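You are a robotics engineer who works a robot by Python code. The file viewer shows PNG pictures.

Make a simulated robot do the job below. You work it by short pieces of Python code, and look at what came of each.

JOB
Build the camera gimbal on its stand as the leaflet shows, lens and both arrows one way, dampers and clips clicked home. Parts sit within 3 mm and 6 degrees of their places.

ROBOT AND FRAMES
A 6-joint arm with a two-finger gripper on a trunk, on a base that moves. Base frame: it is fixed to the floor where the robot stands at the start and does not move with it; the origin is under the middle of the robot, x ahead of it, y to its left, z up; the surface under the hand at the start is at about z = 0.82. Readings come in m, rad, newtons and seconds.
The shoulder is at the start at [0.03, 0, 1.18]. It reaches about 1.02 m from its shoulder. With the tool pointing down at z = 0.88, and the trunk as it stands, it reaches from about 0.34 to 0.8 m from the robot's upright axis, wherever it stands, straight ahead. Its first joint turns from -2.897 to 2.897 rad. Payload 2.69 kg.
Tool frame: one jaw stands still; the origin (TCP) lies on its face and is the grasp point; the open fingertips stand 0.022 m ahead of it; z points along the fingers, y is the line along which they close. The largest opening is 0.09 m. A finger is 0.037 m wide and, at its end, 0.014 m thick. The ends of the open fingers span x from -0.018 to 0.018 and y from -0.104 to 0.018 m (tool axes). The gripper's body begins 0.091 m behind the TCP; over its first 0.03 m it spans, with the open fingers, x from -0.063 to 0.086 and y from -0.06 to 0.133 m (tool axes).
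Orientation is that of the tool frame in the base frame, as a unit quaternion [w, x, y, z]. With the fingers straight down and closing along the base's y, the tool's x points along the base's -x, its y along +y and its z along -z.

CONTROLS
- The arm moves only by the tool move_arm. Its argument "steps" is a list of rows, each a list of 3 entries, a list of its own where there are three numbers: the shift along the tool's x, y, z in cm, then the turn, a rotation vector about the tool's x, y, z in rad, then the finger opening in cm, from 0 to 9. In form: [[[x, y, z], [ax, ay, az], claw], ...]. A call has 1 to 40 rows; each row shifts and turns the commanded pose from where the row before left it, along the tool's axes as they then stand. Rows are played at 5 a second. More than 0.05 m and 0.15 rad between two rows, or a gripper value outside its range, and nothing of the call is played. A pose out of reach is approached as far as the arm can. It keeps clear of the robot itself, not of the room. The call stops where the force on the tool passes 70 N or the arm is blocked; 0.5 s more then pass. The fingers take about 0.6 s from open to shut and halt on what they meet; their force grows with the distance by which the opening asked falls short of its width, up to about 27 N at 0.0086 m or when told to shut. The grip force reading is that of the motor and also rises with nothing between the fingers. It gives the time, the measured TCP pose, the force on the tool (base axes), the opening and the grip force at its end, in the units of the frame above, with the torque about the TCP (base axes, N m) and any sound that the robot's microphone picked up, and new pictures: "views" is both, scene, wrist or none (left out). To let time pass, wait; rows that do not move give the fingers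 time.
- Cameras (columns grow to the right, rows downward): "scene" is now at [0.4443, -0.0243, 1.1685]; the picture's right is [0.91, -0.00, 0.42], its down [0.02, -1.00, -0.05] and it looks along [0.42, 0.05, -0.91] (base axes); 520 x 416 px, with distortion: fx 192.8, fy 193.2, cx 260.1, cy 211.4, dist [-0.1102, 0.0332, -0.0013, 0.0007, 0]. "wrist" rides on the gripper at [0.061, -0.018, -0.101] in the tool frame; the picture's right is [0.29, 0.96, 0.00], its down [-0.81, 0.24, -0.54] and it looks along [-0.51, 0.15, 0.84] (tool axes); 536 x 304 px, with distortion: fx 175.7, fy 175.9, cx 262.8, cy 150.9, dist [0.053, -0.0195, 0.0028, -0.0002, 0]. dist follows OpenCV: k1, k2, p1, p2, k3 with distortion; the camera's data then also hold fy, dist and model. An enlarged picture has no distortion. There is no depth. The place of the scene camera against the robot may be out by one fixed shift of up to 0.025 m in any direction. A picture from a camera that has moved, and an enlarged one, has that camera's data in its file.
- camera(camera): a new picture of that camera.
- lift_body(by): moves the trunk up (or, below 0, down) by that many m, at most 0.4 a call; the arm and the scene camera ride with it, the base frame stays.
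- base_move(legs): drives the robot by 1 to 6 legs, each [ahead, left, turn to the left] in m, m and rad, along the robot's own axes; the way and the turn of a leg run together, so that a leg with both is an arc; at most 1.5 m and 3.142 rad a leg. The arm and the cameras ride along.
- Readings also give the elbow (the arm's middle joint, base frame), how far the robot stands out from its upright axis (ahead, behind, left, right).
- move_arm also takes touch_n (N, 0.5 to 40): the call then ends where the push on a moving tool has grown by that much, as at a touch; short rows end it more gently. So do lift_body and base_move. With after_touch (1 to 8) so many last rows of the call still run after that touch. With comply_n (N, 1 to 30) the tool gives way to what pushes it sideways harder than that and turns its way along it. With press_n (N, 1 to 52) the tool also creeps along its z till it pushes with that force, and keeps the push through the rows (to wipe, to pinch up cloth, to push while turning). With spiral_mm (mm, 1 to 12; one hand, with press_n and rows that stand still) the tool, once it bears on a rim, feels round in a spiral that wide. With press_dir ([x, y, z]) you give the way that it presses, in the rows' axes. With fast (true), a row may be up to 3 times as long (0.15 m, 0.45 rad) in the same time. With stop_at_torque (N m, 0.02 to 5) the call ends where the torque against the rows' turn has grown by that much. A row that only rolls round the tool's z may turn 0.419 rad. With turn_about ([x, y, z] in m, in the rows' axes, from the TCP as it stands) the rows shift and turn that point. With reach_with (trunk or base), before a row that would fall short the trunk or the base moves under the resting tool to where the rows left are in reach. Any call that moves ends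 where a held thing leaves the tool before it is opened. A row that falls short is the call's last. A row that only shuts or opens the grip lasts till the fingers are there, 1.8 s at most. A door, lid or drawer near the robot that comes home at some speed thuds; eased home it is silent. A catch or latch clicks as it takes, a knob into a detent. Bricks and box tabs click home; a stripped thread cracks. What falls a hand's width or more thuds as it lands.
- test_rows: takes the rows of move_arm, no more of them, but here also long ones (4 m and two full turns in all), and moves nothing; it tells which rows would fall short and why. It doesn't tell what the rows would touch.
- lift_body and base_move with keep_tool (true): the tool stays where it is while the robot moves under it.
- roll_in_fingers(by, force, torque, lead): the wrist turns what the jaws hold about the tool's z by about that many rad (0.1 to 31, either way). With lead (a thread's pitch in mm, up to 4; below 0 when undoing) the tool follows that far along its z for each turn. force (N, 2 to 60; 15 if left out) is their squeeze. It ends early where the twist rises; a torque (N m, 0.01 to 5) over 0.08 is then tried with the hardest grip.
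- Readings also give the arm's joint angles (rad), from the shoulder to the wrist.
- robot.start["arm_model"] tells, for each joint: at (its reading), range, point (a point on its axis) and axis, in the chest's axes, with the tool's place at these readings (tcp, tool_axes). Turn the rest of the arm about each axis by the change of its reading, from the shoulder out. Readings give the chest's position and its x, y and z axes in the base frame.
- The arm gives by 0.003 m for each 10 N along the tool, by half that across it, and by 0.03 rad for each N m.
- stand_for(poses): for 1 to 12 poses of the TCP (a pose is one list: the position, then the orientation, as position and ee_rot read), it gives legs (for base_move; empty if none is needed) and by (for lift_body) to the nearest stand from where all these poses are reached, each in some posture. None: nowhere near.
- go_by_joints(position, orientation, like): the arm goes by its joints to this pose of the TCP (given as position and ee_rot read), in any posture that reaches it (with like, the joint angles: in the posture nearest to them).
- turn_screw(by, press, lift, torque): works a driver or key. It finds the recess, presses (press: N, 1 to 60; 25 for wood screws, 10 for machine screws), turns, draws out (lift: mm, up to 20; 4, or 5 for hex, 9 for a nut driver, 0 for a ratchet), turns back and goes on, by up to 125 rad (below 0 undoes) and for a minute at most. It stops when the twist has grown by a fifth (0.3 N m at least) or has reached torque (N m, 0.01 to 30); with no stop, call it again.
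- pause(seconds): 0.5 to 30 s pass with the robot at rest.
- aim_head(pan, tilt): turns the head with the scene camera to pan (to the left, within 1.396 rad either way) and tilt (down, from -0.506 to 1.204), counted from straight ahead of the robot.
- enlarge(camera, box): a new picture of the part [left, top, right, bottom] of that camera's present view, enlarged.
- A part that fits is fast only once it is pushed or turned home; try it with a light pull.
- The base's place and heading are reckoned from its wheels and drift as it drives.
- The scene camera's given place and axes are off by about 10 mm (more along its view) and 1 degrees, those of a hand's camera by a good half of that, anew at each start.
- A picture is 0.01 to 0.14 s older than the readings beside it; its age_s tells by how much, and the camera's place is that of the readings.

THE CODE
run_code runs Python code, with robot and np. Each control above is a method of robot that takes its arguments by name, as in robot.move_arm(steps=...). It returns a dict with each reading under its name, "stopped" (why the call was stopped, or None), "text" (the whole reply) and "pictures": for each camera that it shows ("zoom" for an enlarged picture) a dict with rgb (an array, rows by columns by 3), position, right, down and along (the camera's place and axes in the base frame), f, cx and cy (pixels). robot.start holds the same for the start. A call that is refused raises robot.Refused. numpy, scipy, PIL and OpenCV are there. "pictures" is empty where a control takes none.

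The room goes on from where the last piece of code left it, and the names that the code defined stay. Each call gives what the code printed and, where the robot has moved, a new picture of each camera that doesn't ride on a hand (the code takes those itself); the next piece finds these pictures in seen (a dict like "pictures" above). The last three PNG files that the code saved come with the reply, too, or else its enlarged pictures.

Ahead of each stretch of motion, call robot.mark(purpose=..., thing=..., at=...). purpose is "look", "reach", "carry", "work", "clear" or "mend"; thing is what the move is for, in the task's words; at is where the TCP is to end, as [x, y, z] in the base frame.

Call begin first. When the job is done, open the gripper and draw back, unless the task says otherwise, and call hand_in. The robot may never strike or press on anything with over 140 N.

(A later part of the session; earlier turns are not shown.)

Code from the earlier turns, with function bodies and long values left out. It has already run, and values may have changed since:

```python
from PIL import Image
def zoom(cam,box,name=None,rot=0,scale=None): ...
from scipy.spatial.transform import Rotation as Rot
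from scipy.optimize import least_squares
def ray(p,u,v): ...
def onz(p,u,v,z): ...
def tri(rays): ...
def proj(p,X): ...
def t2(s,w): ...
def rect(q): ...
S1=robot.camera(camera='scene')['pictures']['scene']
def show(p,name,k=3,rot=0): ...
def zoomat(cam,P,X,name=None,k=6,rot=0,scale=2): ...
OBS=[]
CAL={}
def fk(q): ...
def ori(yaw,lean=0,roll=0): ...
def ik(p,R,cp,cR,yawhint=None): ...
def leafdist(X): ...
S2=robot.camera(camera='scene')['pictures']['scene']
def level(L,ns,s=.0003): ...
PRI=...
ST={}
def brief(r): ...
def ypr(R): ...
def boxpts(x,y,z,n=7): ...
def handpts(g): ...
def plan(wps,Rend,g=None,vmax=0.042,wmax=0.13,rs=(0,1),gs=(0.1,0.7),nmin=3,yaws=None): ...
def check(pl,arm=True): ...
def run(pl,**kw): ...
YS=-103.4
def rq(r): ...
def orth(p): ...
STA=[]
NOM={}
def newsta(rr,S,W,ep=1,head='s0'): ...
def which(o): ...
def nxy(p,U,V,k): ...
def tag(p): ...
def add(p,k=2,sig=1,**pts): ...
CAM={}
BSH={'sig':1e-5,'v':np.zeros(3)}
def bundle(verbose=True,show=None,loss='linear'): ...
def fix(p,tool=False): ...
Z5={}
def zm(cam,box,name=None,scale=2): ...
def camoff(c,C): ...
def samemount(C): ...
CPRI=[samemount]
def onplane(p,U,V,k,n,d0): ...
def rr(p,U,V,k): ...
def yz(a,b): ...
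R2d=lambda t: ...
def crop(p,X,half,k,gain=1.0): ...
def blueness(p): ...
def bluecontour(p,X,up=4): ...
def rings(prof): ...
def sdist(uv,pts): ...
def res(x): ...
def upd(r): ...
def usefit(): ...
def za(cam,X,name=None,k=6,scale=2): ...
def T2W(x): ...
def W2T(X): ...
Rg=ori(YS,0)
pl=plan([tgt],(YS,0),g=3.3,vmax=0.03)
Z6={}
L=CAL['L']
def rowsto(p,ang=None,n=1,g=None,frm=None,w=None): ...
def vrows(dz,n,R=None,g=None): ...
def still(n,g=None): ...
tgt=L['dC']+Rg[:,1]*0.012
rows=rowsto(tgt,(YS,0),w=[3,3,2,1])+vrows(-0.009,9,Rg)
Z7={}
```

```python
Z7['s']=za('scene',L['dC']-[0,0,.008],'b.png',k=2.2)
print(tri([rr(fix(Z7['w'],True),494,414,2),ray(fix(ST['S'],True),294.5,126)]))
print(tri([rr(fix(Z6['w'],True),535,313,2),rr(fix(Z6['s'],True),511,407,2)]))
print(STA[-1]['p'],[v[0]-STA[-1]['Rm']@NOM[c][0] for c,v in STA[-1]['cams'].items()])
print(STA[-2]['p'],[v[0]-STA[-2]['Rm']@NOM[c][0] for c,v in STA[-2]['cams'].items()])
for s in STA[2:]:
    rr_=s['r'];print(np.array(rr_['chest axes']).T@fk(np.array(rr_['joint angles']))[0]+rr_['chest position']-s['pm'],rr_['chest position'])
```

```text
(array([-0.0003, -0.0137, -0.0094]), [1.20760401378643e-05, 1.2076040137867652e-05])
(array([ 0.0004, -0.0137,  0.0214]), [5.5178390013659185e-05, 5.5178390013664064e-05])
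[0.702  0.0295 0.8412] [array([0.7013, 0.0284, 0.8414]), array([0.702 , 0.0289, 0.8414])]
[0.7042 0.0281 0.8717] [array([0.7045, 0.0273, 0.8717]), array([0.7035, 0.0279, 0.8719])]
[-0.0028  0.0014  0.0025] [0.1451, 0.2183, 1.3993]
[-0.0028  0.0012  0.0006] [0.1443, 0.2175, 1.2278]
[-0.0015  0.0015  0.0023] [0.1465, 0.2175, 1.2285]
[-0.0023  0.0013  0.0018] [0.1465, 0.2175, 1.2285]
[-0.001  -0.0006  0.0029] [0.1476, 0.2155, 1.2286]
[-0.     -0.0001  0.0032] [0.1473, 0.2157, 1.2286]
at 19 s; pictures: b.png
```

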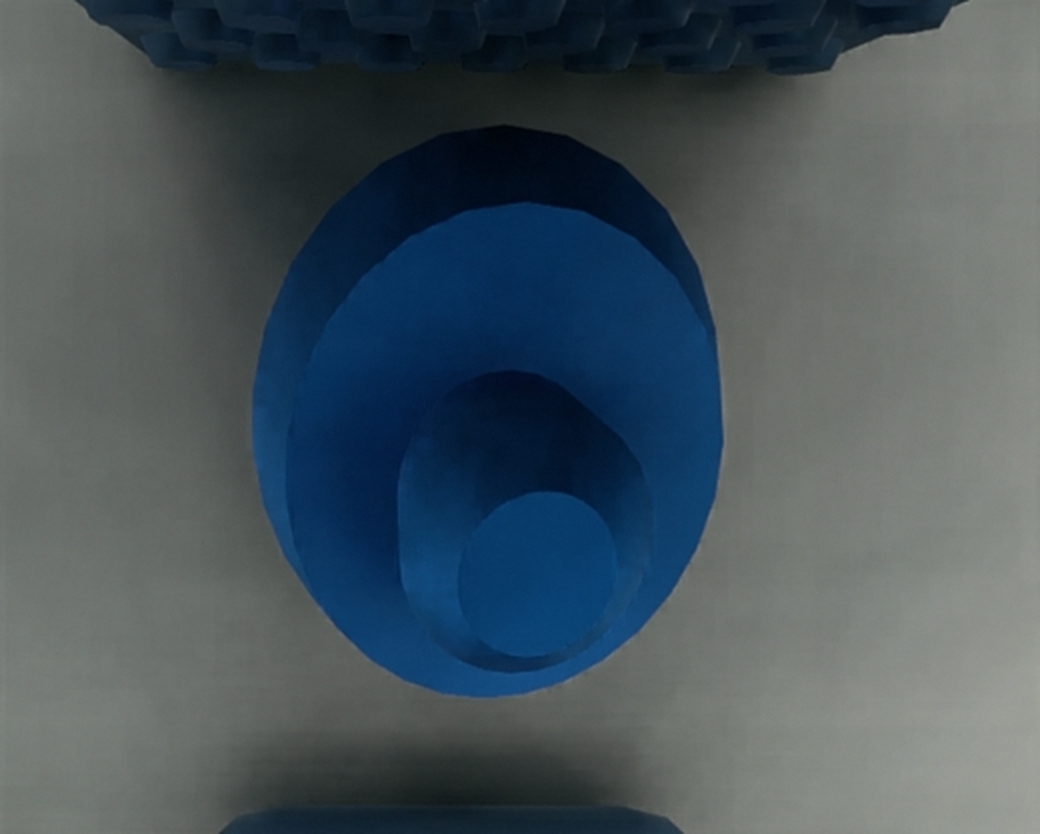

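```python
rows=[[[0,-0.13,-0.07],[0,0,0],2.9],[[0,-0.1,0],[0,0,0],2.6],[[0,0,0],[0,0,0],2.2],[[0,0,0],[0,0,0],1.8],[[0,0,0],[0,0,0],0]]
r=run(rows)
Z8={};Z8['w']=za('wrist',T2W([0,-.012,.008]),'a.png',k=5);Z8['s']=za('scene',T2W([0,-.012,0]),'b.png',k=2.2)
```

```text
time: 21.0 | position: [0.6986, 0.0292, 0.8423] | ee_rot: [0.0, 0.785, 0.62, 0.004] | force: [-0.9, -1.2, 1.0] | mean force: [-0.49, 0.19, 0.48] | torque: [-0.04, 0.04, -0.02] | gripper_width: 0.0187 | grip_force: 27.6 | joint angles: [0.344, 1.014, 0.0, 1.707, 0.009, 0.412, 1.45] | joints allow a turn about the tool's z of: [1.571, -4.363]
TCP [0.699  0.0292 0.8424] [-103.4    -0.28   -0.35]
at 21 s; pictures: scene, a.png, b.png
```

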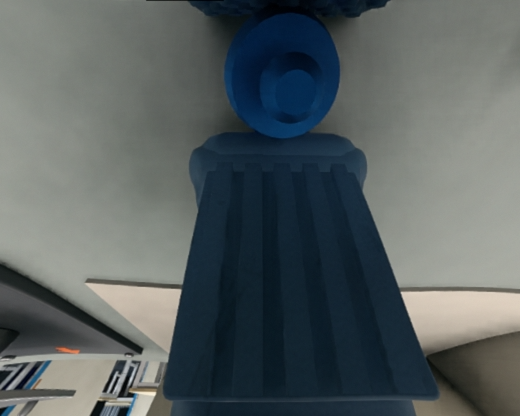

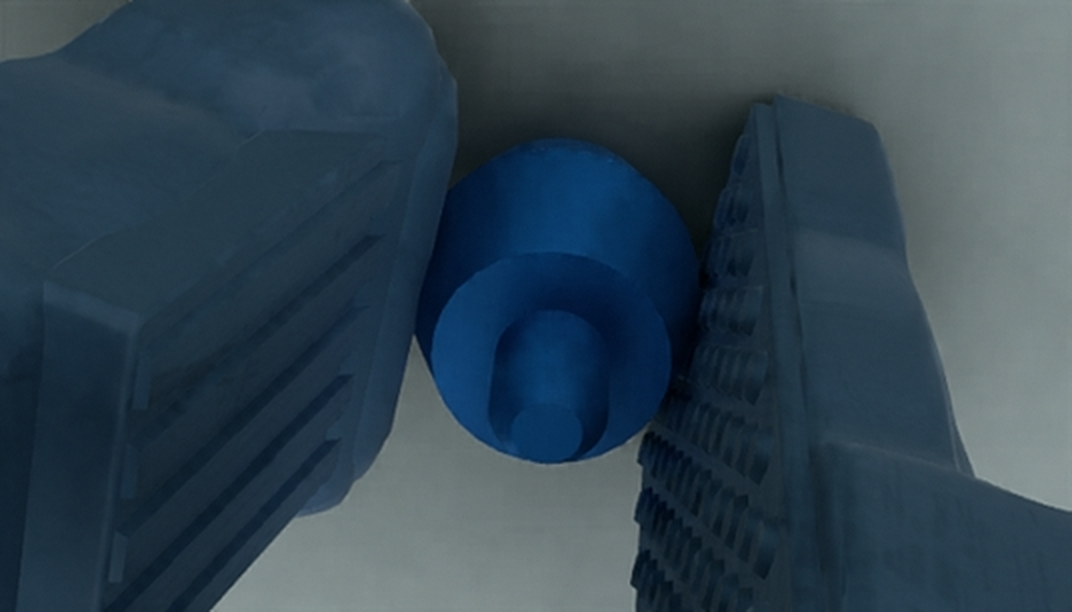

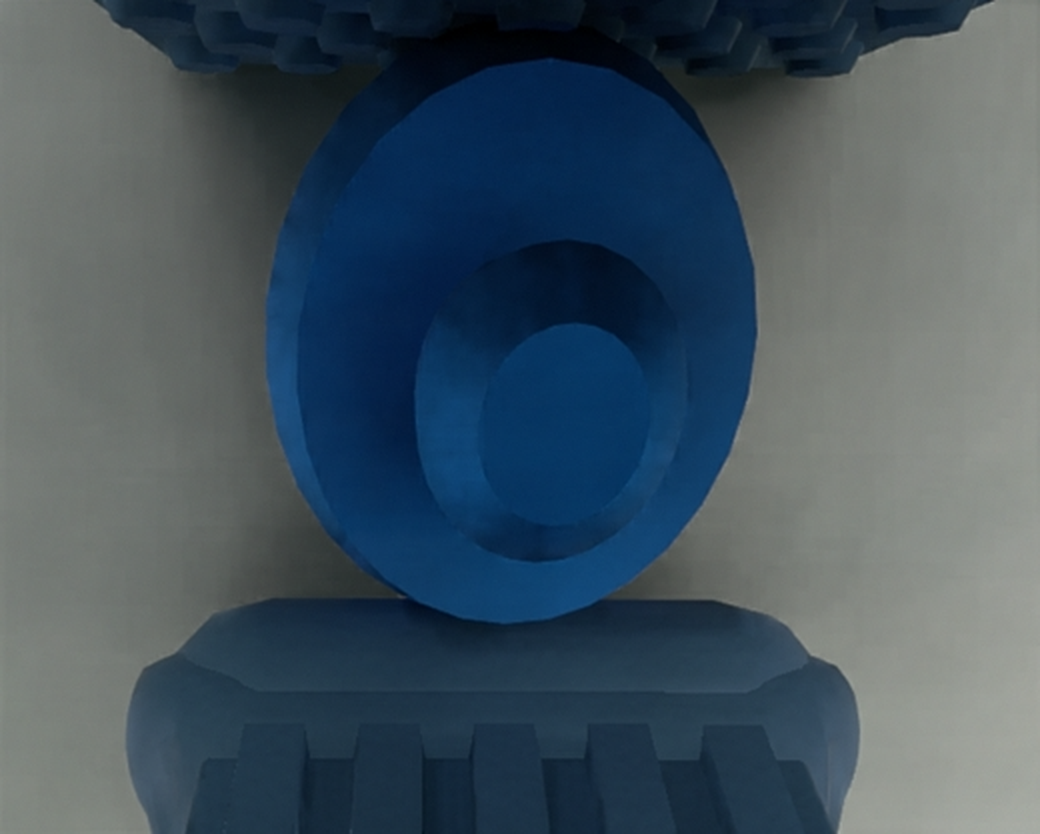

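```python
def fitcirc(sets,x0,prof=None,free=False):
    # sets: list of (camera, k, ring index, pts); returns top centre, axis (pointing from top to bottom)
    prof=np.array(prof if prof is not None else DPROF,float)
    rays=[(i,rr(P,*uv,k)) for P,k,i,pts in sets for uv in pts]
    def res(x):
        a=np.array([x[3],x[4],1.]);a/=np.linalg.norm(a);pr=prof.copy()
        if free: pr[0,0],pr[1,0],pr[1,1]=x[5:8]
        out=[]
        for i,(o,d) in rays:
            c=x[:3]+a*pr[i,1];o=o*1000;X=o+d*((c-o)@a)/(d@a);out.append(np.linalg.norm(X-c)-pr[i,0])
        return out
    f=least_squares(res,np.r_[x0,[prof[0,0],prof[1,0],prof[1,1]] if free else []])
    a=np.array([f.x[3],f.x[4],1.]);a/=np.linalg.norm(a)
    print('top',f.x[:3].round(2),'axis deg',np.degrees(np.arctan(f.x[3:5])).round(1),f.x[5:],'rms',np.std(f.fun).round(3));return f.x[:3]/1000,a
DPROF=[(2.2,0),(7.9,9)]
w,s=fix(Z7['w'],True),fix(Z7['s'],True)
fitcirc([(w,2,0,[(465,413),(523,415),(494,390),(494,438)]),(w,2,1,[(409,345),(602,365),(505,269),(510,442)]),(s,2,0,[(458,583),(617,565),(548,491),(527,657)]),(s,2,1,[(286,470),(723,440),(526,202),(487,697)])],[0,-13,-9,0,0],free=True)
w,s=fix(Z8['w'],True),fix(Z8['s'],True)
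top,ax=fitcirc([(w,2,0,[(510,431),(582,434),(546,403),(546,462)]),(w,2,1,[(431,350),(669,366),(548,251),(552,464)]),(s,2,0,[(479,435),(651,412),(575,323),(555,526)]),(s,2,1,[(297,368),(757,320),(550,58),(505,624)])],[0,-11,-9,0,0],free=True)
bot=top+ax*0.029;print(bot)
pin=L['pBL'];print(pin,L['plBL'])
tgt=pin-Rg@bot+[0,0,0.02]
pl=plan([ST['p']+[0,0,0.13],[0.70,0.28,0.985],tgt+[0,0,0.06],tgt],(YS,0));check(pl)
print(np.array([p for p,_,_ in pl[1]]))
```

```text
top [ -0.26 -13.72  -9.61] axis deg [-0.3  0. ] [2.1933 7.9906 9.5509] rms 0.071
top [ -0.08 -10.25  -8.98] axis deg [-0.3 -2.3] [2.191  7.9922 9.6296] rms 0.076
[-0.0002 -0.0114  0.02  ]
[0.6267 0.3065 0.8727] [0.646  0.3176 0.8663]
rows 13 leaflet gap mm [89 88 84 78 71 62 53 44 58 76 79 79 79]
forearm 0.133 qmin [-0.18  0.67  1.7  -0.    0.34  1.45  0.  ] qmax [0.344 0.998 2.033 0.013 0.568 1.989 0.   ]
every row is in reach
[[0.699  0.0295 0.8557]
 [0.6991 0.0326 0.8819]
 [0.6991 0.0452 0.9195]
 [0.6992 0.0698 0.9503]
 [0.6993 0.1043 0.9695]
 [0.6995 0.143  0.9778]
 [0.6992 0.1827 0.98  ]
 [0.6967 0.2223 0.9814]
 [0.6896 0.2613 0.9818]
 [0.6678 0.2925 0.9786]
 [0.6428 0.3022 0.9519]
 [0.6383 0.3039 0.9259]
 [0.6379 0.3041 0.9127]]
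at 21 s; pictures: scene
```

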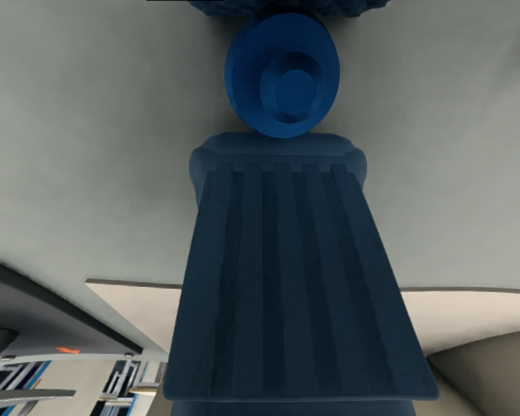

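```python
DPROF=[(2.2,0),(8.0,9.6)]
bot=top+ax*0.0296;ang=(YS,0,-2.3)
tgt=pin-ori(*ang)@bot+[0,0,0.026]
robot.mark(purpose='carry',thing='first damper',at=(tgt-[0,0,0.033]).tolist())
pl=plan([ST['p']+[0,0,0.13],[0.705,0.29,0.985],tgt+[0,0,0.055],tgt],ang);r=run(pl)
Z9={};Z9['w']=za('wrist',T2W([0,-.012,.02]),'a.png',k=4);Z9['s']=za('scene',T2W([0,-.012,0]),None,k=2.2)
show(ST['W'],'b.png');show(ST['S'],'c.png',2);print(proj(fix(Z9['w']),pin)*2)
```

```text
time: 24.8 | position: [0.6379, 0.3039, 0.9192] | ee_rot: [0.014, 0.786, 0.618, 0.009] | force: [0.5, -0.2, -0.1] | torque: [-0.03, 0.01, 0.0] | gripper_width: 0.0187 | grip_force: 26.7 | joint angles: [-0.194, 0.745, 0.0, 2.065, -0.061, 0.298, 2.056] | joints allow a turn about the tool's z of: [0.873, -5.061]
TCP [0.6388 0.304  0.9186] [-103.57    0.14   -1.97]
[[532.3104 207.3637]]
at 25 s; pictures: scene, a.png, b.png, c.png
```

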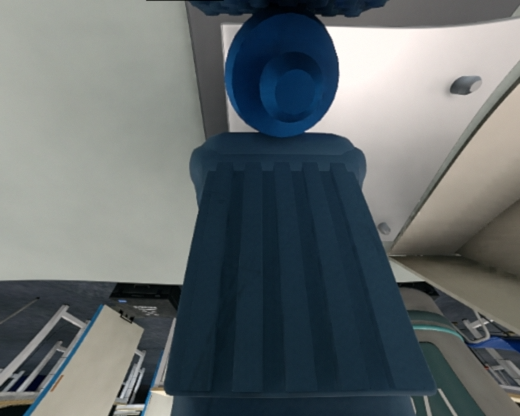

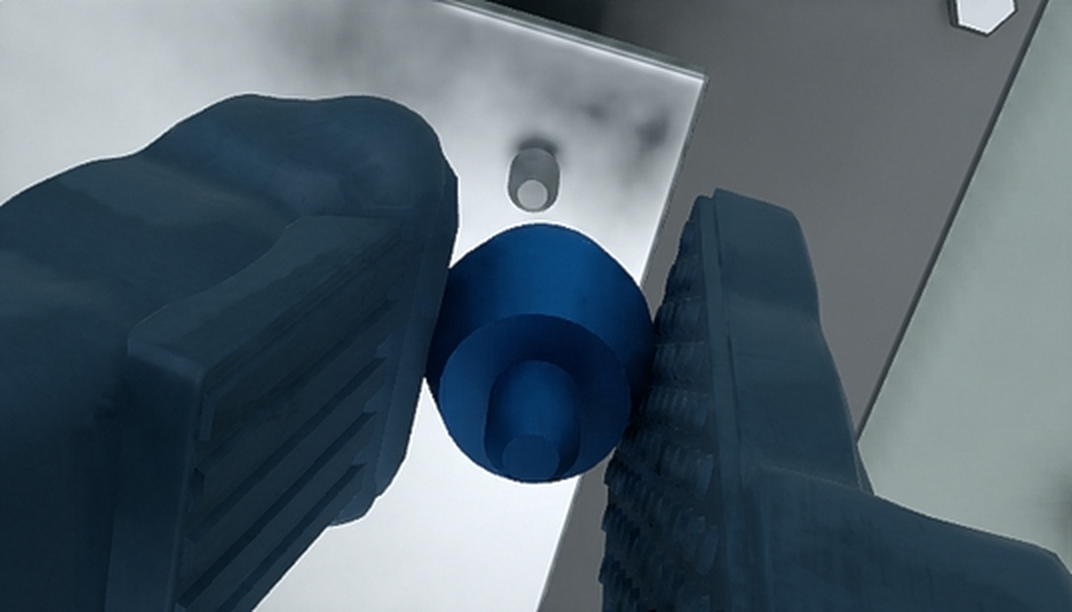

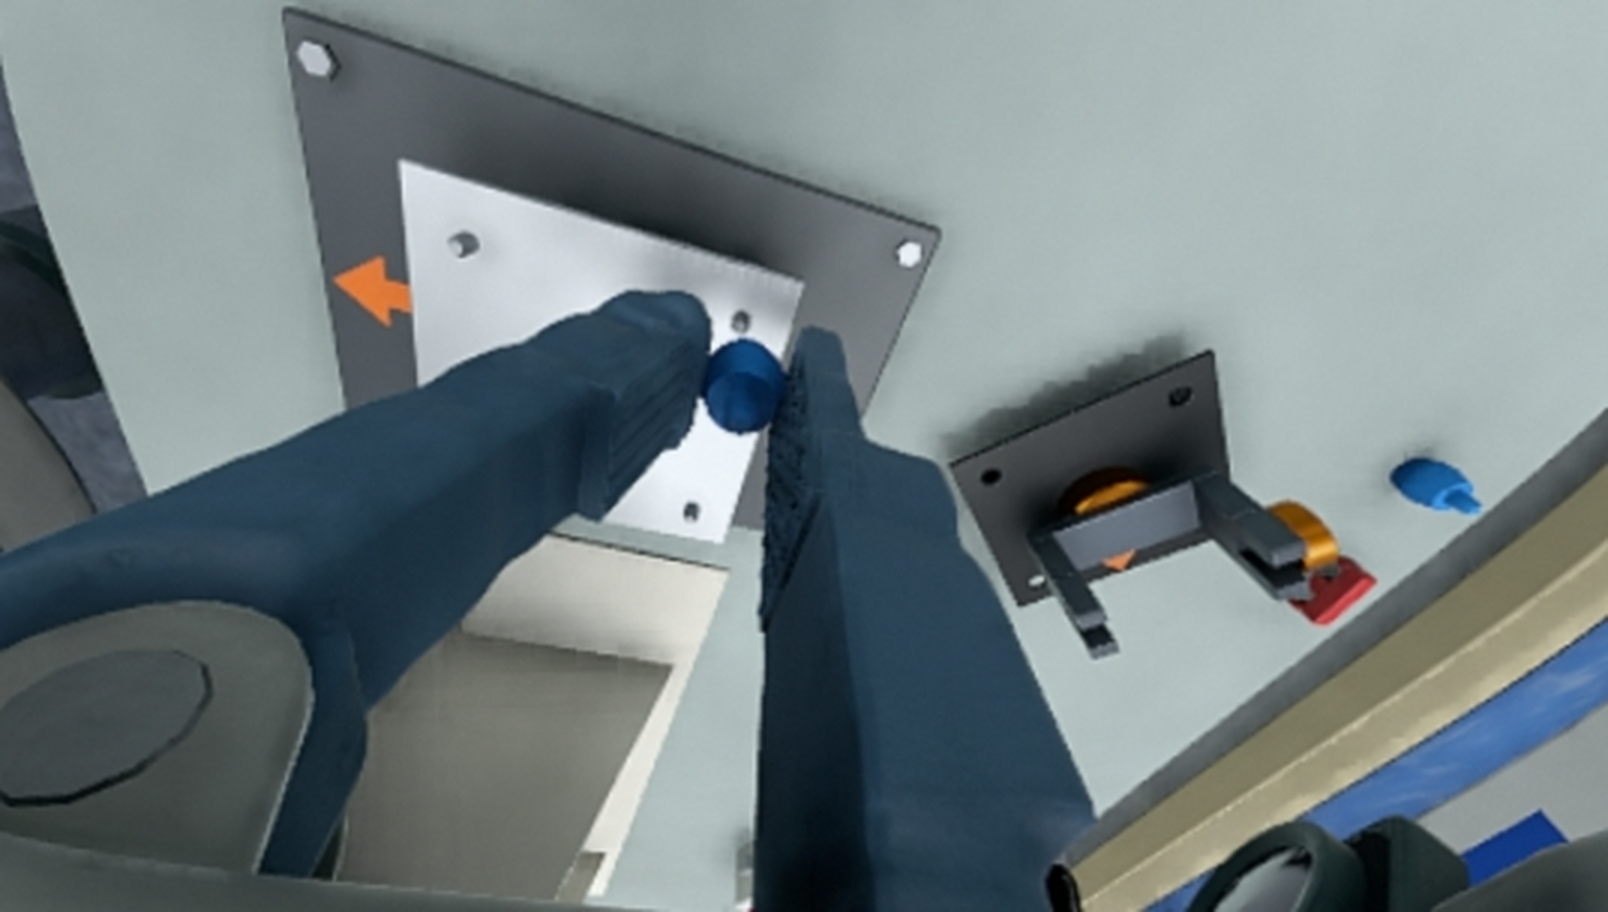

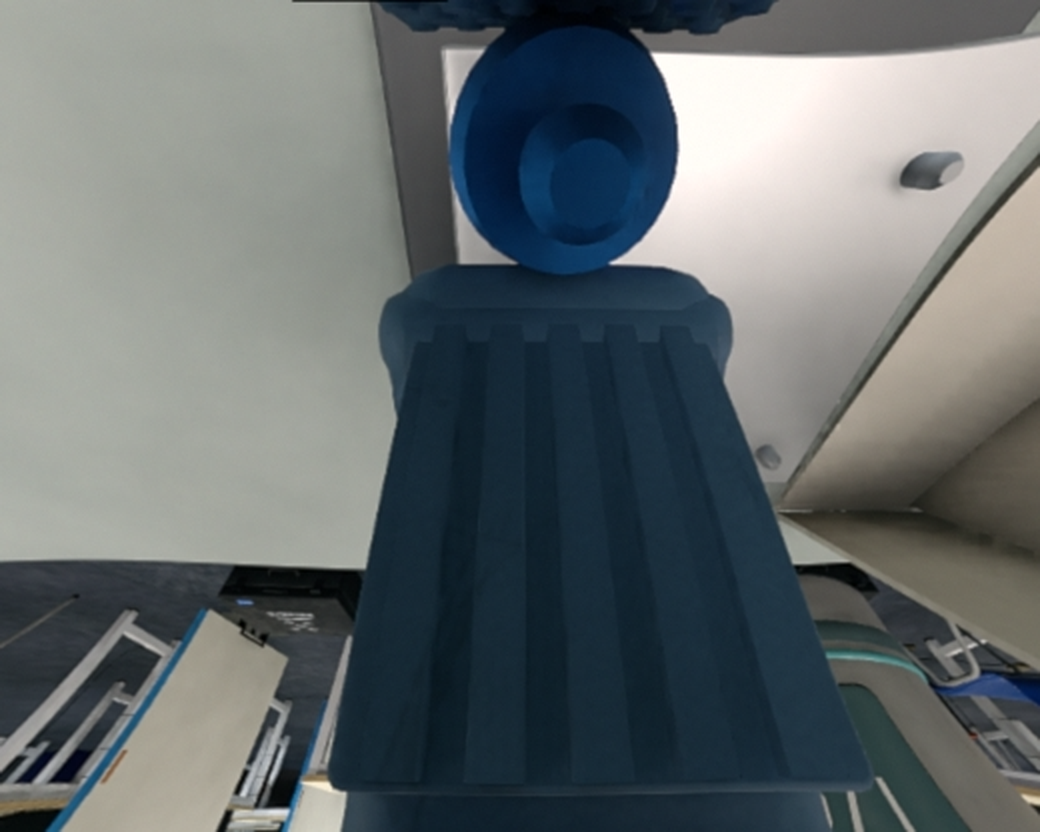

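```python
Z9['a']=zm('wrist',[85,5,255,105],'a.png');Z9['b']=zm('wrist',[190,140,280,191],'b.png');Z9['c']=zm('scene',[330,60,520,250],'c.png')
Z9['d']=zm('wrist',[295,70,505,225])
```

```text
at 25 s; pictures: a.png, b.png, c.png
```

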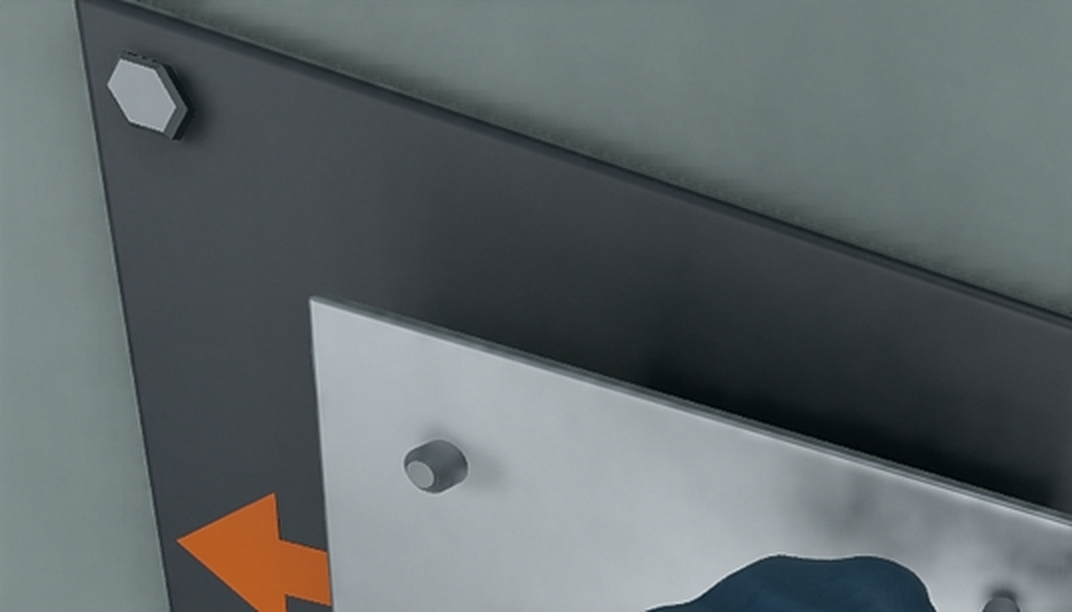

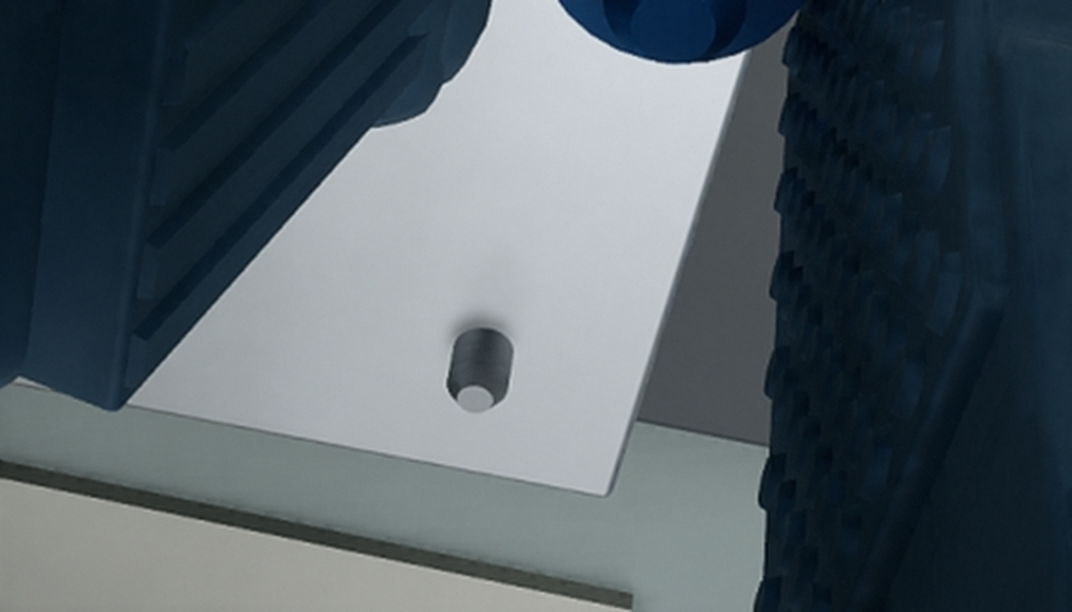

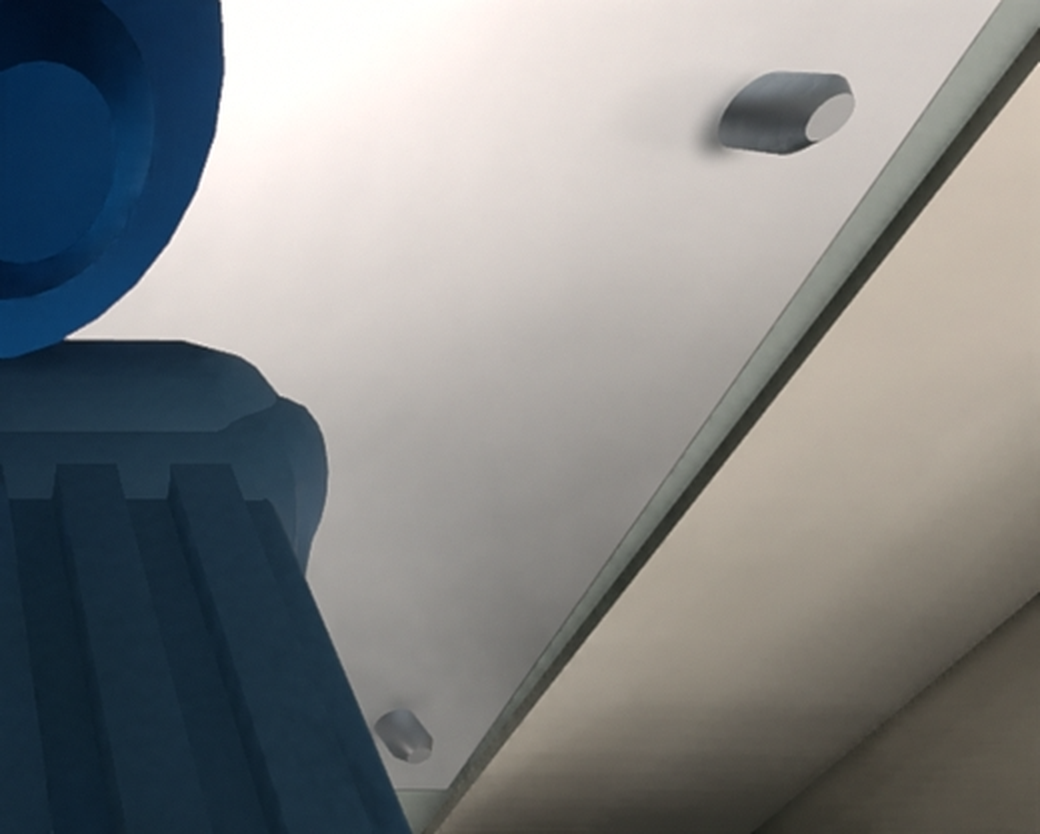

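```python
show(Z9['d'],'a.png',3)
```

```text
at 25 s; pictures: a.png
```

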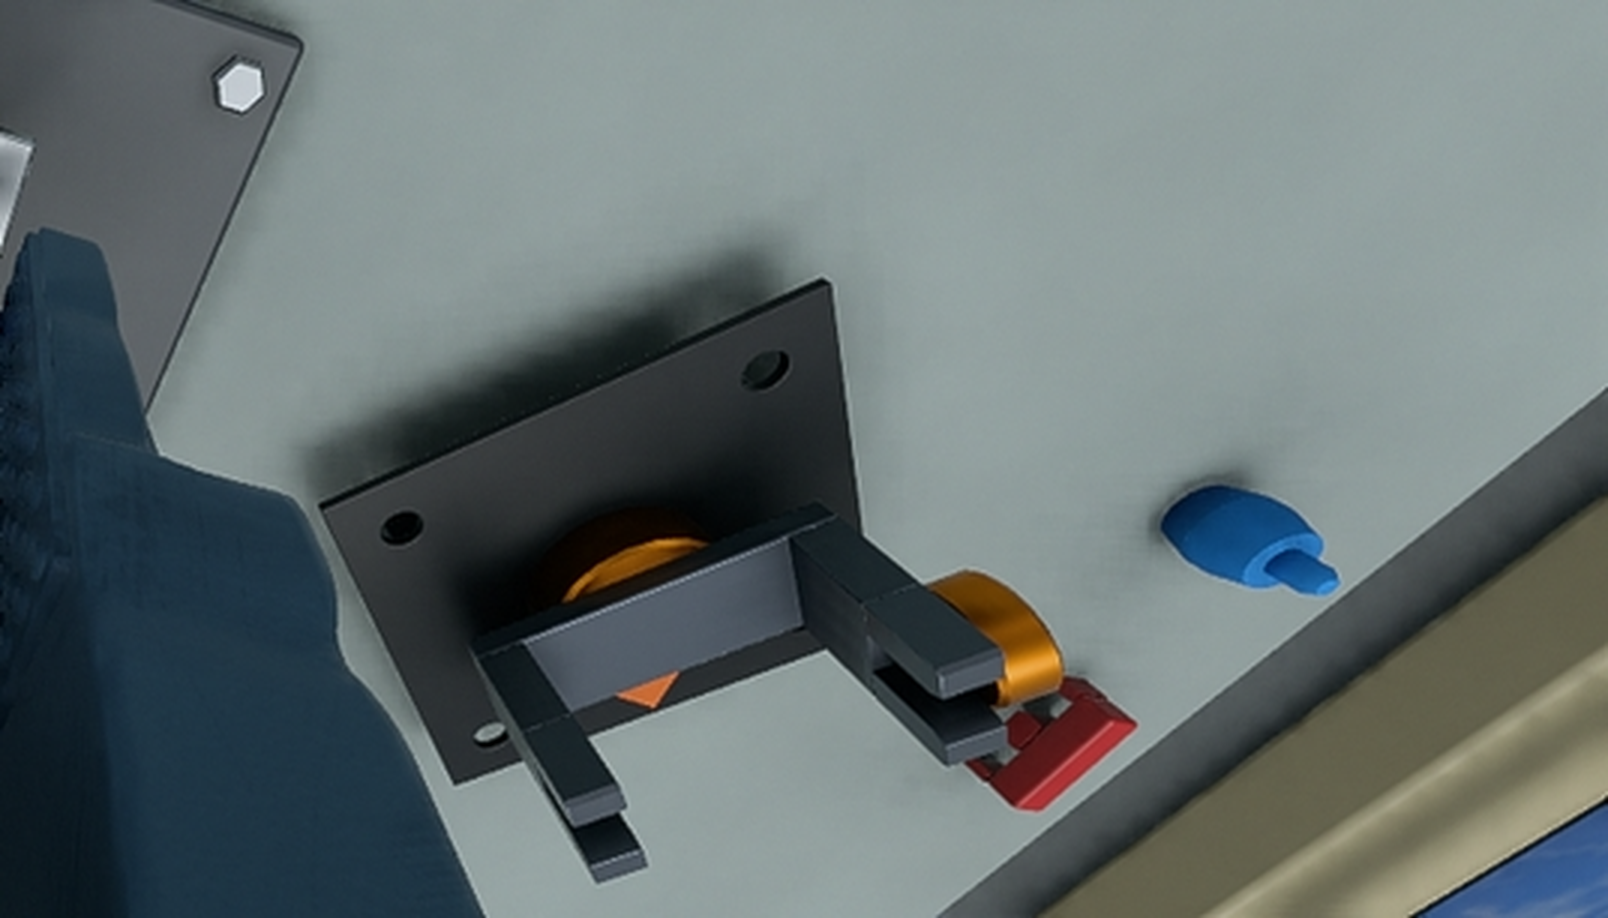

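```python
add(Z9['w'],pBL=(532,194),plBL=(707,79));add(Z9['a'],boltFL=(143,95),plFL=(310,301),pFL=(421,475),arrow=(176,541));add(Z9['b'],pBR=(475,399),plBR=(607,496),foot=(632,608))
add(Z9['c'],sig=1.3,pBR=(830,117),pFR=(418,756))
add(Z9['d'],3,1,boltBL=(240,86),yA=(320,509),yB=(832,286),yD=(454,785),hA=(402,528),hB=(765,371),hD=(490,734),yarrow=(655,708),dD=(1328,586),t1=(599,813),t2=(622,869),t3=(974,681),t4=(979,748),xb=(792,537),xf=(806,627))
add(Z7['w'],sig=1.5,dC=(494,414));add(Z7['s'],sig=2,dC=(538,580))
import types
STSIG=[.0009]*3+[.0025]*3
def bundle(verbose=True,show=None,loss='linear'):
    cnt={}
    for o in OBS: cnt.setdefault(o['n'],set()).add((o['st'],o['c']))
    names=sorted(n for n in cnt if len(cnt[n])>1);obs=[o for o in OBS if o['n'] in names]
    cams=sorted({o['c'] for o in obs});sts=sorted({o['st'] for o in obs})
    X0=[]
    for n in names:
        rs=[]
        for o in obs:
            if o['n']==n:
                s=STA[o['st']];P=fix(s['W'] if o['c']=='w' else s['S']) if o['c'] in CAM else s['S'];d=orth(P)@np.r_[o['xy'],1];rs.append((P['position'],d/np.linalg.norm(d)))
        X0.append(CAL['L'].get(n,tri(rs)[0]))
    sg=np.concatenate([np.r_[[.005]*3,[.009]*3,.005] if c=='w' else np.r_[[.015]*3,[.015]*3,.005] for c in cams]+[[.01,.01,.0005,.001,.001,.01]+[BSH['sig']]*3]+[STSIG]*len(sts))
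    nc=7*len(cams);n0=len(sg)
    li=np.array([names.index(o['n']) for o in obs]);ci=np.array([cams.index(o['c']) for o in obs]);si=np.array([sts.index(o['st']) for o in obs]);old=np.array([STA[o['st']]['ep']==0 for o in obs]);iss=np.array([o['c']!='w' for o in obs])
    XY=np.array([o['xy'] for o in obs]);WT=np.array([o['f']/o['sig'] for o in obs])*2
    PM=np.array([STA[i]['pm'] for i in sts]);RM=np.array([STA[i]['Rm'] for i in sts]);NP=np.array([NOM[c][0] for c in cams]);NR=np.array([NOM[c][1] for c in cams])
    def unpack(x):
        q=x[:nc].reshape(-1,7);s=x[nc+9:n0].reshape(-1,6)
        return NP+q[:,:3],NR@Rot.from_rotvec(q[:,3:6]).as_matrix(),1+q[:,6],PM+s[:,:3],RM@Rot.from_rotvec(s[:,3:]).as_matrix()
    def res(x):
        cp,cr,cf,sp,sr=unpack(x);L=x[n0:].reshape(-1,3);X=L[li].copy();d=x[nc:nc+6]
        X[old]=Rot.from_rotvec(d[3:]).apply(X[old]-[0,0,.85])+d[:3]+[0,0,.85]
        X[iss]-=x[nc+6:nc+9]
        t=np.einsum('nji,nj->ni',sr[si],X-sp[si]);c=np.einsum('nji,nj->ni',cr[ci],t-cp[ci])
        out=c[:,:2]/c[:,2:]*cf[ci][:,None];Ld=dict(zip(names,L))
        return np.r_[((out-XY)*WT[:,None]).ravel(),x[:n0]/sg,[v for f in PRI for v in f(Ld)],[v for f in CPRI for v in f(dict(zip(cams,zip(cp,cr,cf))))]]
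    f=least_squares(res,np.r_[np.zeros(n0),np.ravel(X0)],x_scale='jac',loss=loss,f_scale=2,max_nfev=12,ftol=1e-5)
    sd=np.sqrt(np.diag(np.linalg.inv(f.jac.T@f.jac)))
    cp,cr,cf,sp,sr=unpack(f.x);BSH['v']=f.x[nc+6:nc+9]
    for i,c in enumerate(cams): CAM[c]=(cp[i],cr[i],cf[i])
    for i,s in enumerate(sts): STA[s]['pf'],STA[s]['Rf']=sp[i],sr[i]
    CAL['L']=dict(zip(names,f.x[n0:].reshape(-1,3)))
    e=f.fun[:2*len(obs)].reshape(-1,2)/2;print('rms',np.sqrt((e**2).mean()).round(3),'cost',round(f.cost,1),f.nfev)
    if verbose:
        for i,c in enumerate(cams): print(c,(f.x[7*i:7*i+7]*1000).round(1),'sd',(sd[7*i:7*i+7]*1000).round(1),cp[i])
        print('shift',BSH['v'],'last stations',(f.x[nc+9:n0].reshape(-1,6)[-3:]*1000).round(1).tolist())
        for i,n in enumerate(names):
            if show and n in show: print(n,CAL['L'][n],(sd[n0+3*i:n0+3*i+3]*1000).round(1))
    for o,ee in zip(obs,e):
        if np.linalg.norm(ee)>2.5: print('  big',o['n'],o['c'],o['st'],ee)
bundle(show=['pBL','pBR','pFL','pFR','plBL','dD','dC','hA','t1','xb']);usefit();L=CAL['L']
w,s=fix(Z8['w'],True),fix(Z8['s'],True)
top,ax=fitcirc([(w,2,0,[(510,431),(582,434),(546,403),(546,462)]),(w,2,1,[(431,350),(669,366),(548,251),(552,464)]),(s,2,0,[(479,435),(651,412),(575,323),(555,526)]),(s,2,1,[(297,368),(757,320),(550,58),(505,624)])],[0,-11,-9,0,0],free=True)
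bot=top+ax*0.0296
print(proj(fix(Z9['w'],True),top)*2)
print('pin - bottom (world mm)',(L['pBL']-T2W(bot))*1000,'axis',ST['R']@ax)
for a,b in [('pFL','pBL'),('pFR','pBR'),('pFR','pFL'),('pBR','pBL')]:
    d=L[b]-L[a];print(a,b,np.linalg.norm(d).round(4),np.degrees(np.arctan2(d[1],d[0])).round(1))
```

```text
rms 0.432 cost 200.7 7
s0 [ -8.5  -5.8  24.2 -20.9   3.3  -3.5  -0.6] sd [0.7 0.6 1.2 1.4 1.2 1.9 1.4] [-0.0623  0.1158 -0.0223]
s1 [  3.  -21.4  14.3 -22.6   3.1  -3.4  -0.6] sd [0.6 0.6 1.2 1.5 1.6 1.8 1.4] [ 0.003   0.004  -0.0335]
w [-5.5  1.9 -3.8 -1.7  3.9  6.   1.7] sd [0.7 0.7 1.4 1.1 1.6 1.8 1.6] [ 0.0554 -0.0162 -0.105 ]
shift [-0.0096  0.0031 -0.0018] last stations [[-0.9, 0.2, 0.4, 1.1, -0.4, 0.5], [1.4, -0.3, -0.1, 0.3, -0.0, -0.2], [-0.0, -0.9, -0.3, -0.5, -2.7, 0.0]]
dC [0.6901 0.0314 0.8506] [0.6 0.6 1.6]
dD [0.9417 0.2295 0.8509] [1.1 1.  1.6]
hA [0.7345 0.232  0.8396] [0.8 0.7 1.6]
pBL [0.627  0.307  0.8725] [0.8 0.8 1.5]
pBR [0.6091 0.2334 0.8727] [0.7 0.7 1.5]
pFL [0.5534 0.3251 0.8726] [0.9 0.8 1.5]
pFR [0.5354 0.2516 0.8726] [0.8 0.7 1.5]
plBL [0.646  0.3183 0.8659] [0.8 0.8 1.6]
t1 [0.7548 0.2117 0.8991] [0.7 0.7 1.5]
xb [0.8024 0.2463 0.8598] [0.9 0.8 1.6]
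  big tr1 w 4 [2.9361 0.1285]
TCP fit [0.6388 0.3031 0.9183] [-103.57    0.3    -2.  ]
top [-0.05 -9.68 -8.65] axis deg [-0.2 -2.2] [2.1912 7.981  9.5521] rms 0.043
[[530.1902 458.8788]]
pin - bottom (world mm) [ -1.8676   1.8095 -24.527 ] axis [-0.0062 -0.0076 -1.    ]
pFL pBL 0.0758 -13.8
pFR pBR 0.0759 -13.9
pFR pFL 0.0757 76.2
pBR pBL 0.0758 76.3
at 25 s; pictures: none, as the robot has not moved
```

```python
from PIL import ImageDraw
TIL=[]
def tiles(items,name='t.png',half=32,k=5,gain=1.0,cols=4):
    # items: (cam, landmark name or (name, X))
    TIL.clear();n=len(items);sz=2*half*k;o=Image.new('RGB',(sz*min(n,cols),sz*((n+cols-1)//cols)))
    for i,(cam,nm) in enumerate(items):
        nm,X=(nm,CAL['L'][nm]) if isinstance(nm,str) else nm
        p=za(cam,X,None,k=6 if cam=='wrist' else 3.5);im,l,t=crop(p,X,half,k,gain);d=ImageDraw.Draw(im)
        u,v=(proj(fix(p),X)[0]-[l,t]+.5)*k-.5
        d.ellipse([u-1.5,v-1.5,u+1.5,v+1.5],fill=(0,255,0));d.text((3,3),cam[0]+' '+nm,fill=(255,255,0))
        x0,y0=sz*(i%cols),sz*(i//cols);o.paste(im,(x0,y0));TIL.append((p,nm,l,t,x0,y0,sz,k));print(nm,(round(u+x0),round(v+y0)),end='; ')
    o.save(name);print()
def addt(*uvs,sig=0.7):
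    for U,V in uvs:
        for p,nm,l,t,x0,y0,sz,k in TIL:
            if x0<=U<x0+sz and y0<=V<y0+sz: add(p,1,sig,**{nm:((U-x0+.5)/k-.5+l,(V-y0+.5)/k-.5+t)})
def locate():
    i=len(STA)-1;s=STA[i];obs=[o for o in OBS if o['st']==i and o['n'] in CAL['L']]
    def res(x):
        sp=s['pm']+x[:3];sr=s['Rm']@Rot.from_rotvec(x[3:]).as_matrix();out=[]
        for o in obs:
            cp,cr,cf=CAM[o['c']];X=CAL['L'][o['n']]-(BSH['v'] if o['c']!='w' else 0);c=cr.T@(sr.T@(X-sp)-cp);out+=list((c[:2]/c[2]*cf-o['xy'])*o['f']/o['sig']*2)
        return np.r_[out,x/STSIG]
    f=least_squares(res,np.zeros(6),x_scale='jac');s['pf']=s['pm']+f.x[:3];s['Rf']=s['Rm']@Rot.from_rotvec(f.x[3:]).as_matrix()
    print('corr',(f.x*1000).round(1),'res',(f.fun[:-6]/2).round(1),'sd',(np.sqrt(np.diag(np.linalg.inv(f.jac.T@f.jac)))*1000).round(2));usefit()
ang=(YS,0,-2.2)
tgt=L['pBL']-ori(*ang)@bot+[0,0,0.002]
r=run(rowsto(tgt,ang,w=[2,3,2,1]))
tiles([('wrist','pFL'),('wrist','pBR'),('wrist','boltBL'),('scene','pBR')])
```

```text
time: 26.0 | position: [0.6365, 0.306, 0.8963] | ee_rot: [0.019, 0.785, 0.619, 0.012] | force: [0.6, 0.2, 0.4] | torque: [0.01, 0.02, 0.01] | gripper_width: 0.0187 | grip_force: 27.0 | joint angles: [-0.201, 0.794, 0.0, 2.063, -0.094, 0.244, 2.094] | joints allow a turn about the tool's z of: [0.873, -5.061]
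TCP [0.6364 0.3061 0.896 ] [-103.48    0.23   -2.54]
pFL (166, 165); pBR (486, 166); boltBL (803, 166); pBR (1123, 164);
at 26 s; pictures: scene, t.png
```

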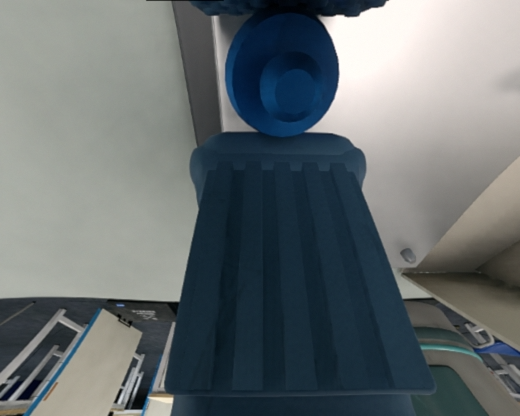

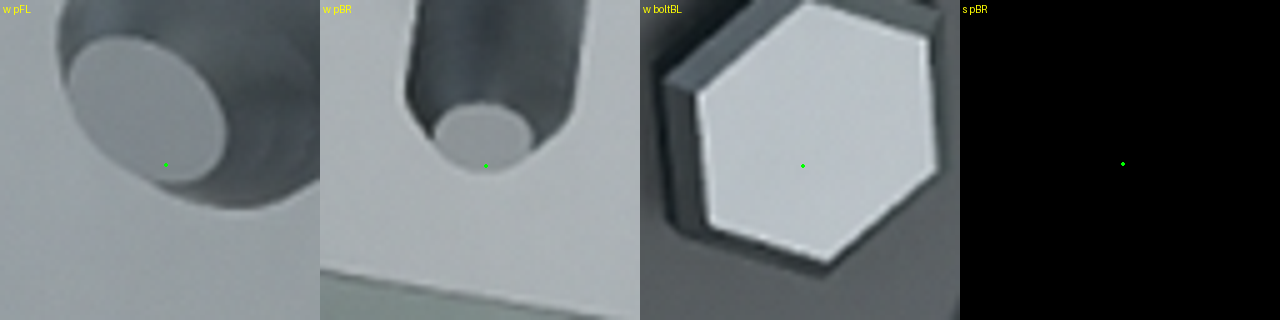

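```python
addt((147,110),(483,138),(818,130));locate()
print('pin - bottom (world mm)',(L['pBL']-T2W(bot))*1000,'axis',ST['R']@ax)
```

```text
corr [-0.  -1.1 -0.2  0.7 -3.3 -1.5] res [ 0.1 -0.1  0.   0.3 -0.2 -0.1] sd [0.13 0.07 0.06 2.04 1.15 1.01]
TCP fit [0.6364 0.305  0.8957] [-103.4     0.42   -2.5 ]
pin - bottom (world mm) [ 0.3532 -0.0069 -1.8351] axis [ 0.0018 -0.0117 -0.9999]
at 26 s; pictures: none, as the robot has not moved
```

```python
robot.mark(purpose='work',thing='first damper',at=(ST['p']-[0,0,0.0085]).tolist())
r=run(rowsto(ST['p']+[0.0003,0,-0.002],None,1)+vrows(-0.011,9),touch_n=15)
print(r['text'])
print('bottom over plate mm',(T2W(bot)[2]-L['plBL'][2])*1000)
Zt=za('wrist',T2W([0,-.012,.008]),'a.png',k=5);print(proj(fix(Zt,True),top)*2)
```

```text
time: 28.2 | position: [0.6375, 0.306, 0.8876] | ee_rot: [0.018, 0.785, 0.619, 0.012] | force: [2.1, -0.5, 12.3] | torque: [0.02, 0.15, 0.0] | gripper_width: 0.0187 | grip_force: 26.9 | joint angles: [-0.201, 0.819, 0.0, 2.054, -0.093, 0.23, 2.093] | joints allow a turn about the tool's z of: [0.873, -5.061] | heard: snap
TCP [0.6371 0.3063 0.8873] [-103.48    0.14   -2.46]
time: 28.2
position: [0.6375, 0.306, 0.8876]
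ee_rot: [0.018, 0.785, 0.619, 0.012]
force: [2.1, -0.5, 12.3]
torque: [0.02, 0.15, 0.0]
gripper_width: 0.0187
grip_force: 26.9
joint angles: [-0.201, 0.819, 0.0, 2.054, -0.093, 0.23, 2.093]
elbow: [0.4895, 0.2836, 1.4767]
joints allow a turn about the tool's z of: [0.873, -5.061]
trunk travel left (down, up): [-0.297, 0.243]
robot x, y, heading: [0.1416, 0.2172, -0.005]
stands out: [0.6, 0.27, 0.27, 0.27]
chest position: [0.1455, 0.2196, 1.2293]
chest axes: [[1.0, -0.0022, -0.0027], [0.0022, 1.0, -0.0004], [0.0027, 0.0004, 1.0]]
head pan, tilt: [-0.002, 0.702]
heard: snap
bottom over plate mm 0.03161775472049211
[[545.0407 432.486 ]]
at 28 s; pictures: scene, a.png
```

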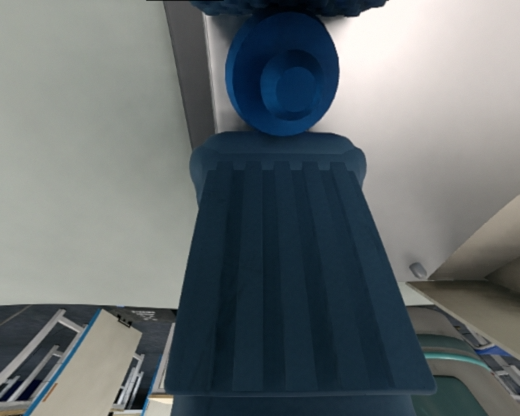

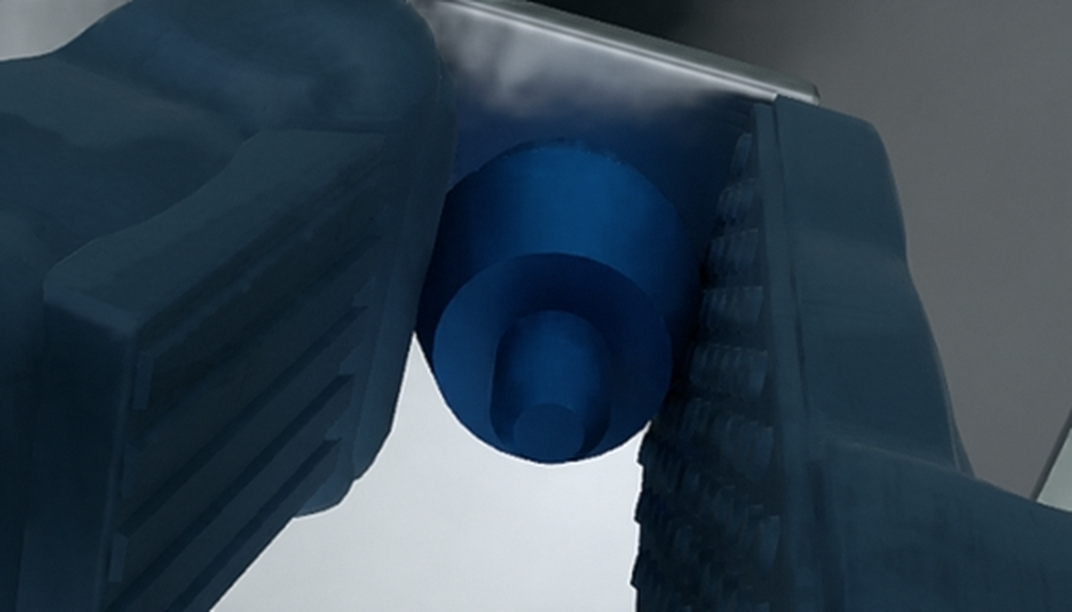

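```python
r=run(vrows(0.0058,3)+still(3))
print('bottom over plate mm',(T2W(bot)[2]-L['plBL'][2])*1000)
```

```text
time: 29.5 | position: [0.6376, 0.3059, 0.8877] | ee_rot: [0.018, 0.785, 0.619, 0.011] | force: [1.4, 0.1, -3.3] | mean force: [1.23, 0.36, -2.06] | torque: [-0.02, -0.03, 0.01] | gripper_width: 0.0187 | grip_force: 26.9 | joint angles: [-0.201, 0.815, 0.0, 2.058, -0.098, 0.23, 2.1] | joints allow a turn about the tool's z of: [0.873, -5.061]
TCP [0.6372 0.3062 0.8874] [-103.52    0.23   -2.43]
bottom over plate mm 0.1062590789647766
at 30 s; pictures: scene
```

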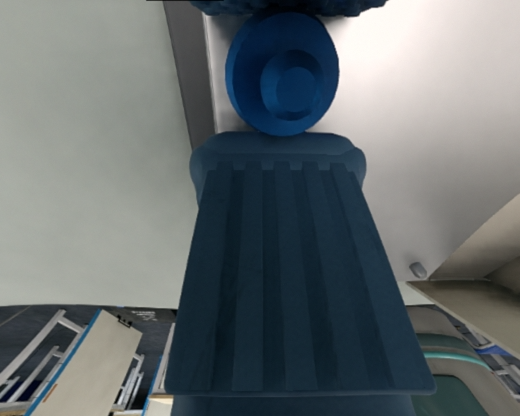

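```python
SEAT=T2W(top);print('seated top',SEAT)
for nm,a,b in [('sign',(1088,583),(1004,775)),('sign top',(1140,578),(1055,784)),('top corner',(1215,60),(1153,180)),('duct',(1086,172),(1027,272))]:
    X,e=tri([rr(fix(S1),*a,3),rr(fix(S2),*b,3)]);print(nm,X,e,'u',X[:2]@[.973,-.229])
print('dD u',L['dD'][:2]@[.973,-.229])
YS=-103.8
def graspD(X,ang,gap=0.0,xo=0.0):
    R=ori(*ang);c=np.array([X[0],X[1],ZT+0.010])
    # TCP so that damper centre is at tool (xo,-0.0104-gap,*), lowest fingertip corner 1 mm over the bench
    tip=min((R@[x,y,0.0198])[2] for x in(-.015,.015) for y in(0,.008))
    z=ZT+0.001-tip
    zt=(c[2]-z-(R@[xo,-0.0104-gap,0])[2])/R[2,2]
    return c-R@[xo,-0.0104-gap,zt],zt
ZT=0.8212
angD=(0,8,0);gD,zt=graspD(L['dD'],angD,0.003);print(gD,zt)
hov=gD+[0,0,0.028]
pre=[[[0,0.05,0.05],[0,0,0],2.6],[[0,0.1,0],[0,0,0],3.3]]
pl=plan([ST['p']+[0,0,0.085],hov+[0,0,0.115],hov],angD,rs=(0.08,0.92));check(pl);print(np.array([p for p,_,_ in pl[1]]))
```

```text
seated top [0.6274 0.3086 0.8956]
sign [1.066  0.058  0.9035] [0.0007111465460457576, 0.0007111465460457425] u 1.0239762797687335
sign top [1.0758 0.0582 0.9635] [0.001488034596031054, 0.001488034596031076] u 1.0334562842980834
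top corner [1.224  0.7318 1.0008] [0.00026444186058799727, 0.00026444186058831217] u 1.0234137650806305
duct [1.2132 0.72   0.8266] [0.000945044493307771, 0.0009450444933077047] u 1.0155807713990854
dD u 0.8636974485277535
[0.9399 0.2429 0.8439] 0.012819664367868267
rows 18 leaflet gap mm [ 81  81  76  81  98 121 144 161 171 173 175 181 192 207 226 247 257 261]
forearm 0.156 qmin [-0.2   0.72  0.84 -0.08  0.27  0.04  0.  ] qmax [-0.036  1.33   2.047 -0.005  0.845  2.079  0.   ]
every row is in reach
[[0.6382 0.306  0.9009]
 [0.6474 0.3041 0.9263]
 [0.6716 0.299  0.9508]
 [0.6953 0.2941 0.9629]
 [0.7174 0.2894 0.9699]
 [0.7383 0.2851 0.9744]
 [0.7582 0.2809 0.9772]
 [0.7777 0.2769 0.979 ]
 [0.7969 0.2728 0.9799]
 [0.8161 0.2688 0.9799]
 [0.8356 0.2648 0.9786]
 [0.8555 0.2606 0.9755]
 [0.876  0.2563 0.9697]
 [0.897  0.2519 0.9597]
 [0.9173 0.2477 0.9425]
 [0.9341 0.2442 0.9122]
 [0.9393 0.2431 0.8855]
 [0.9399 0.2429 0.8719]]
at 30 s; pictures: scene
```

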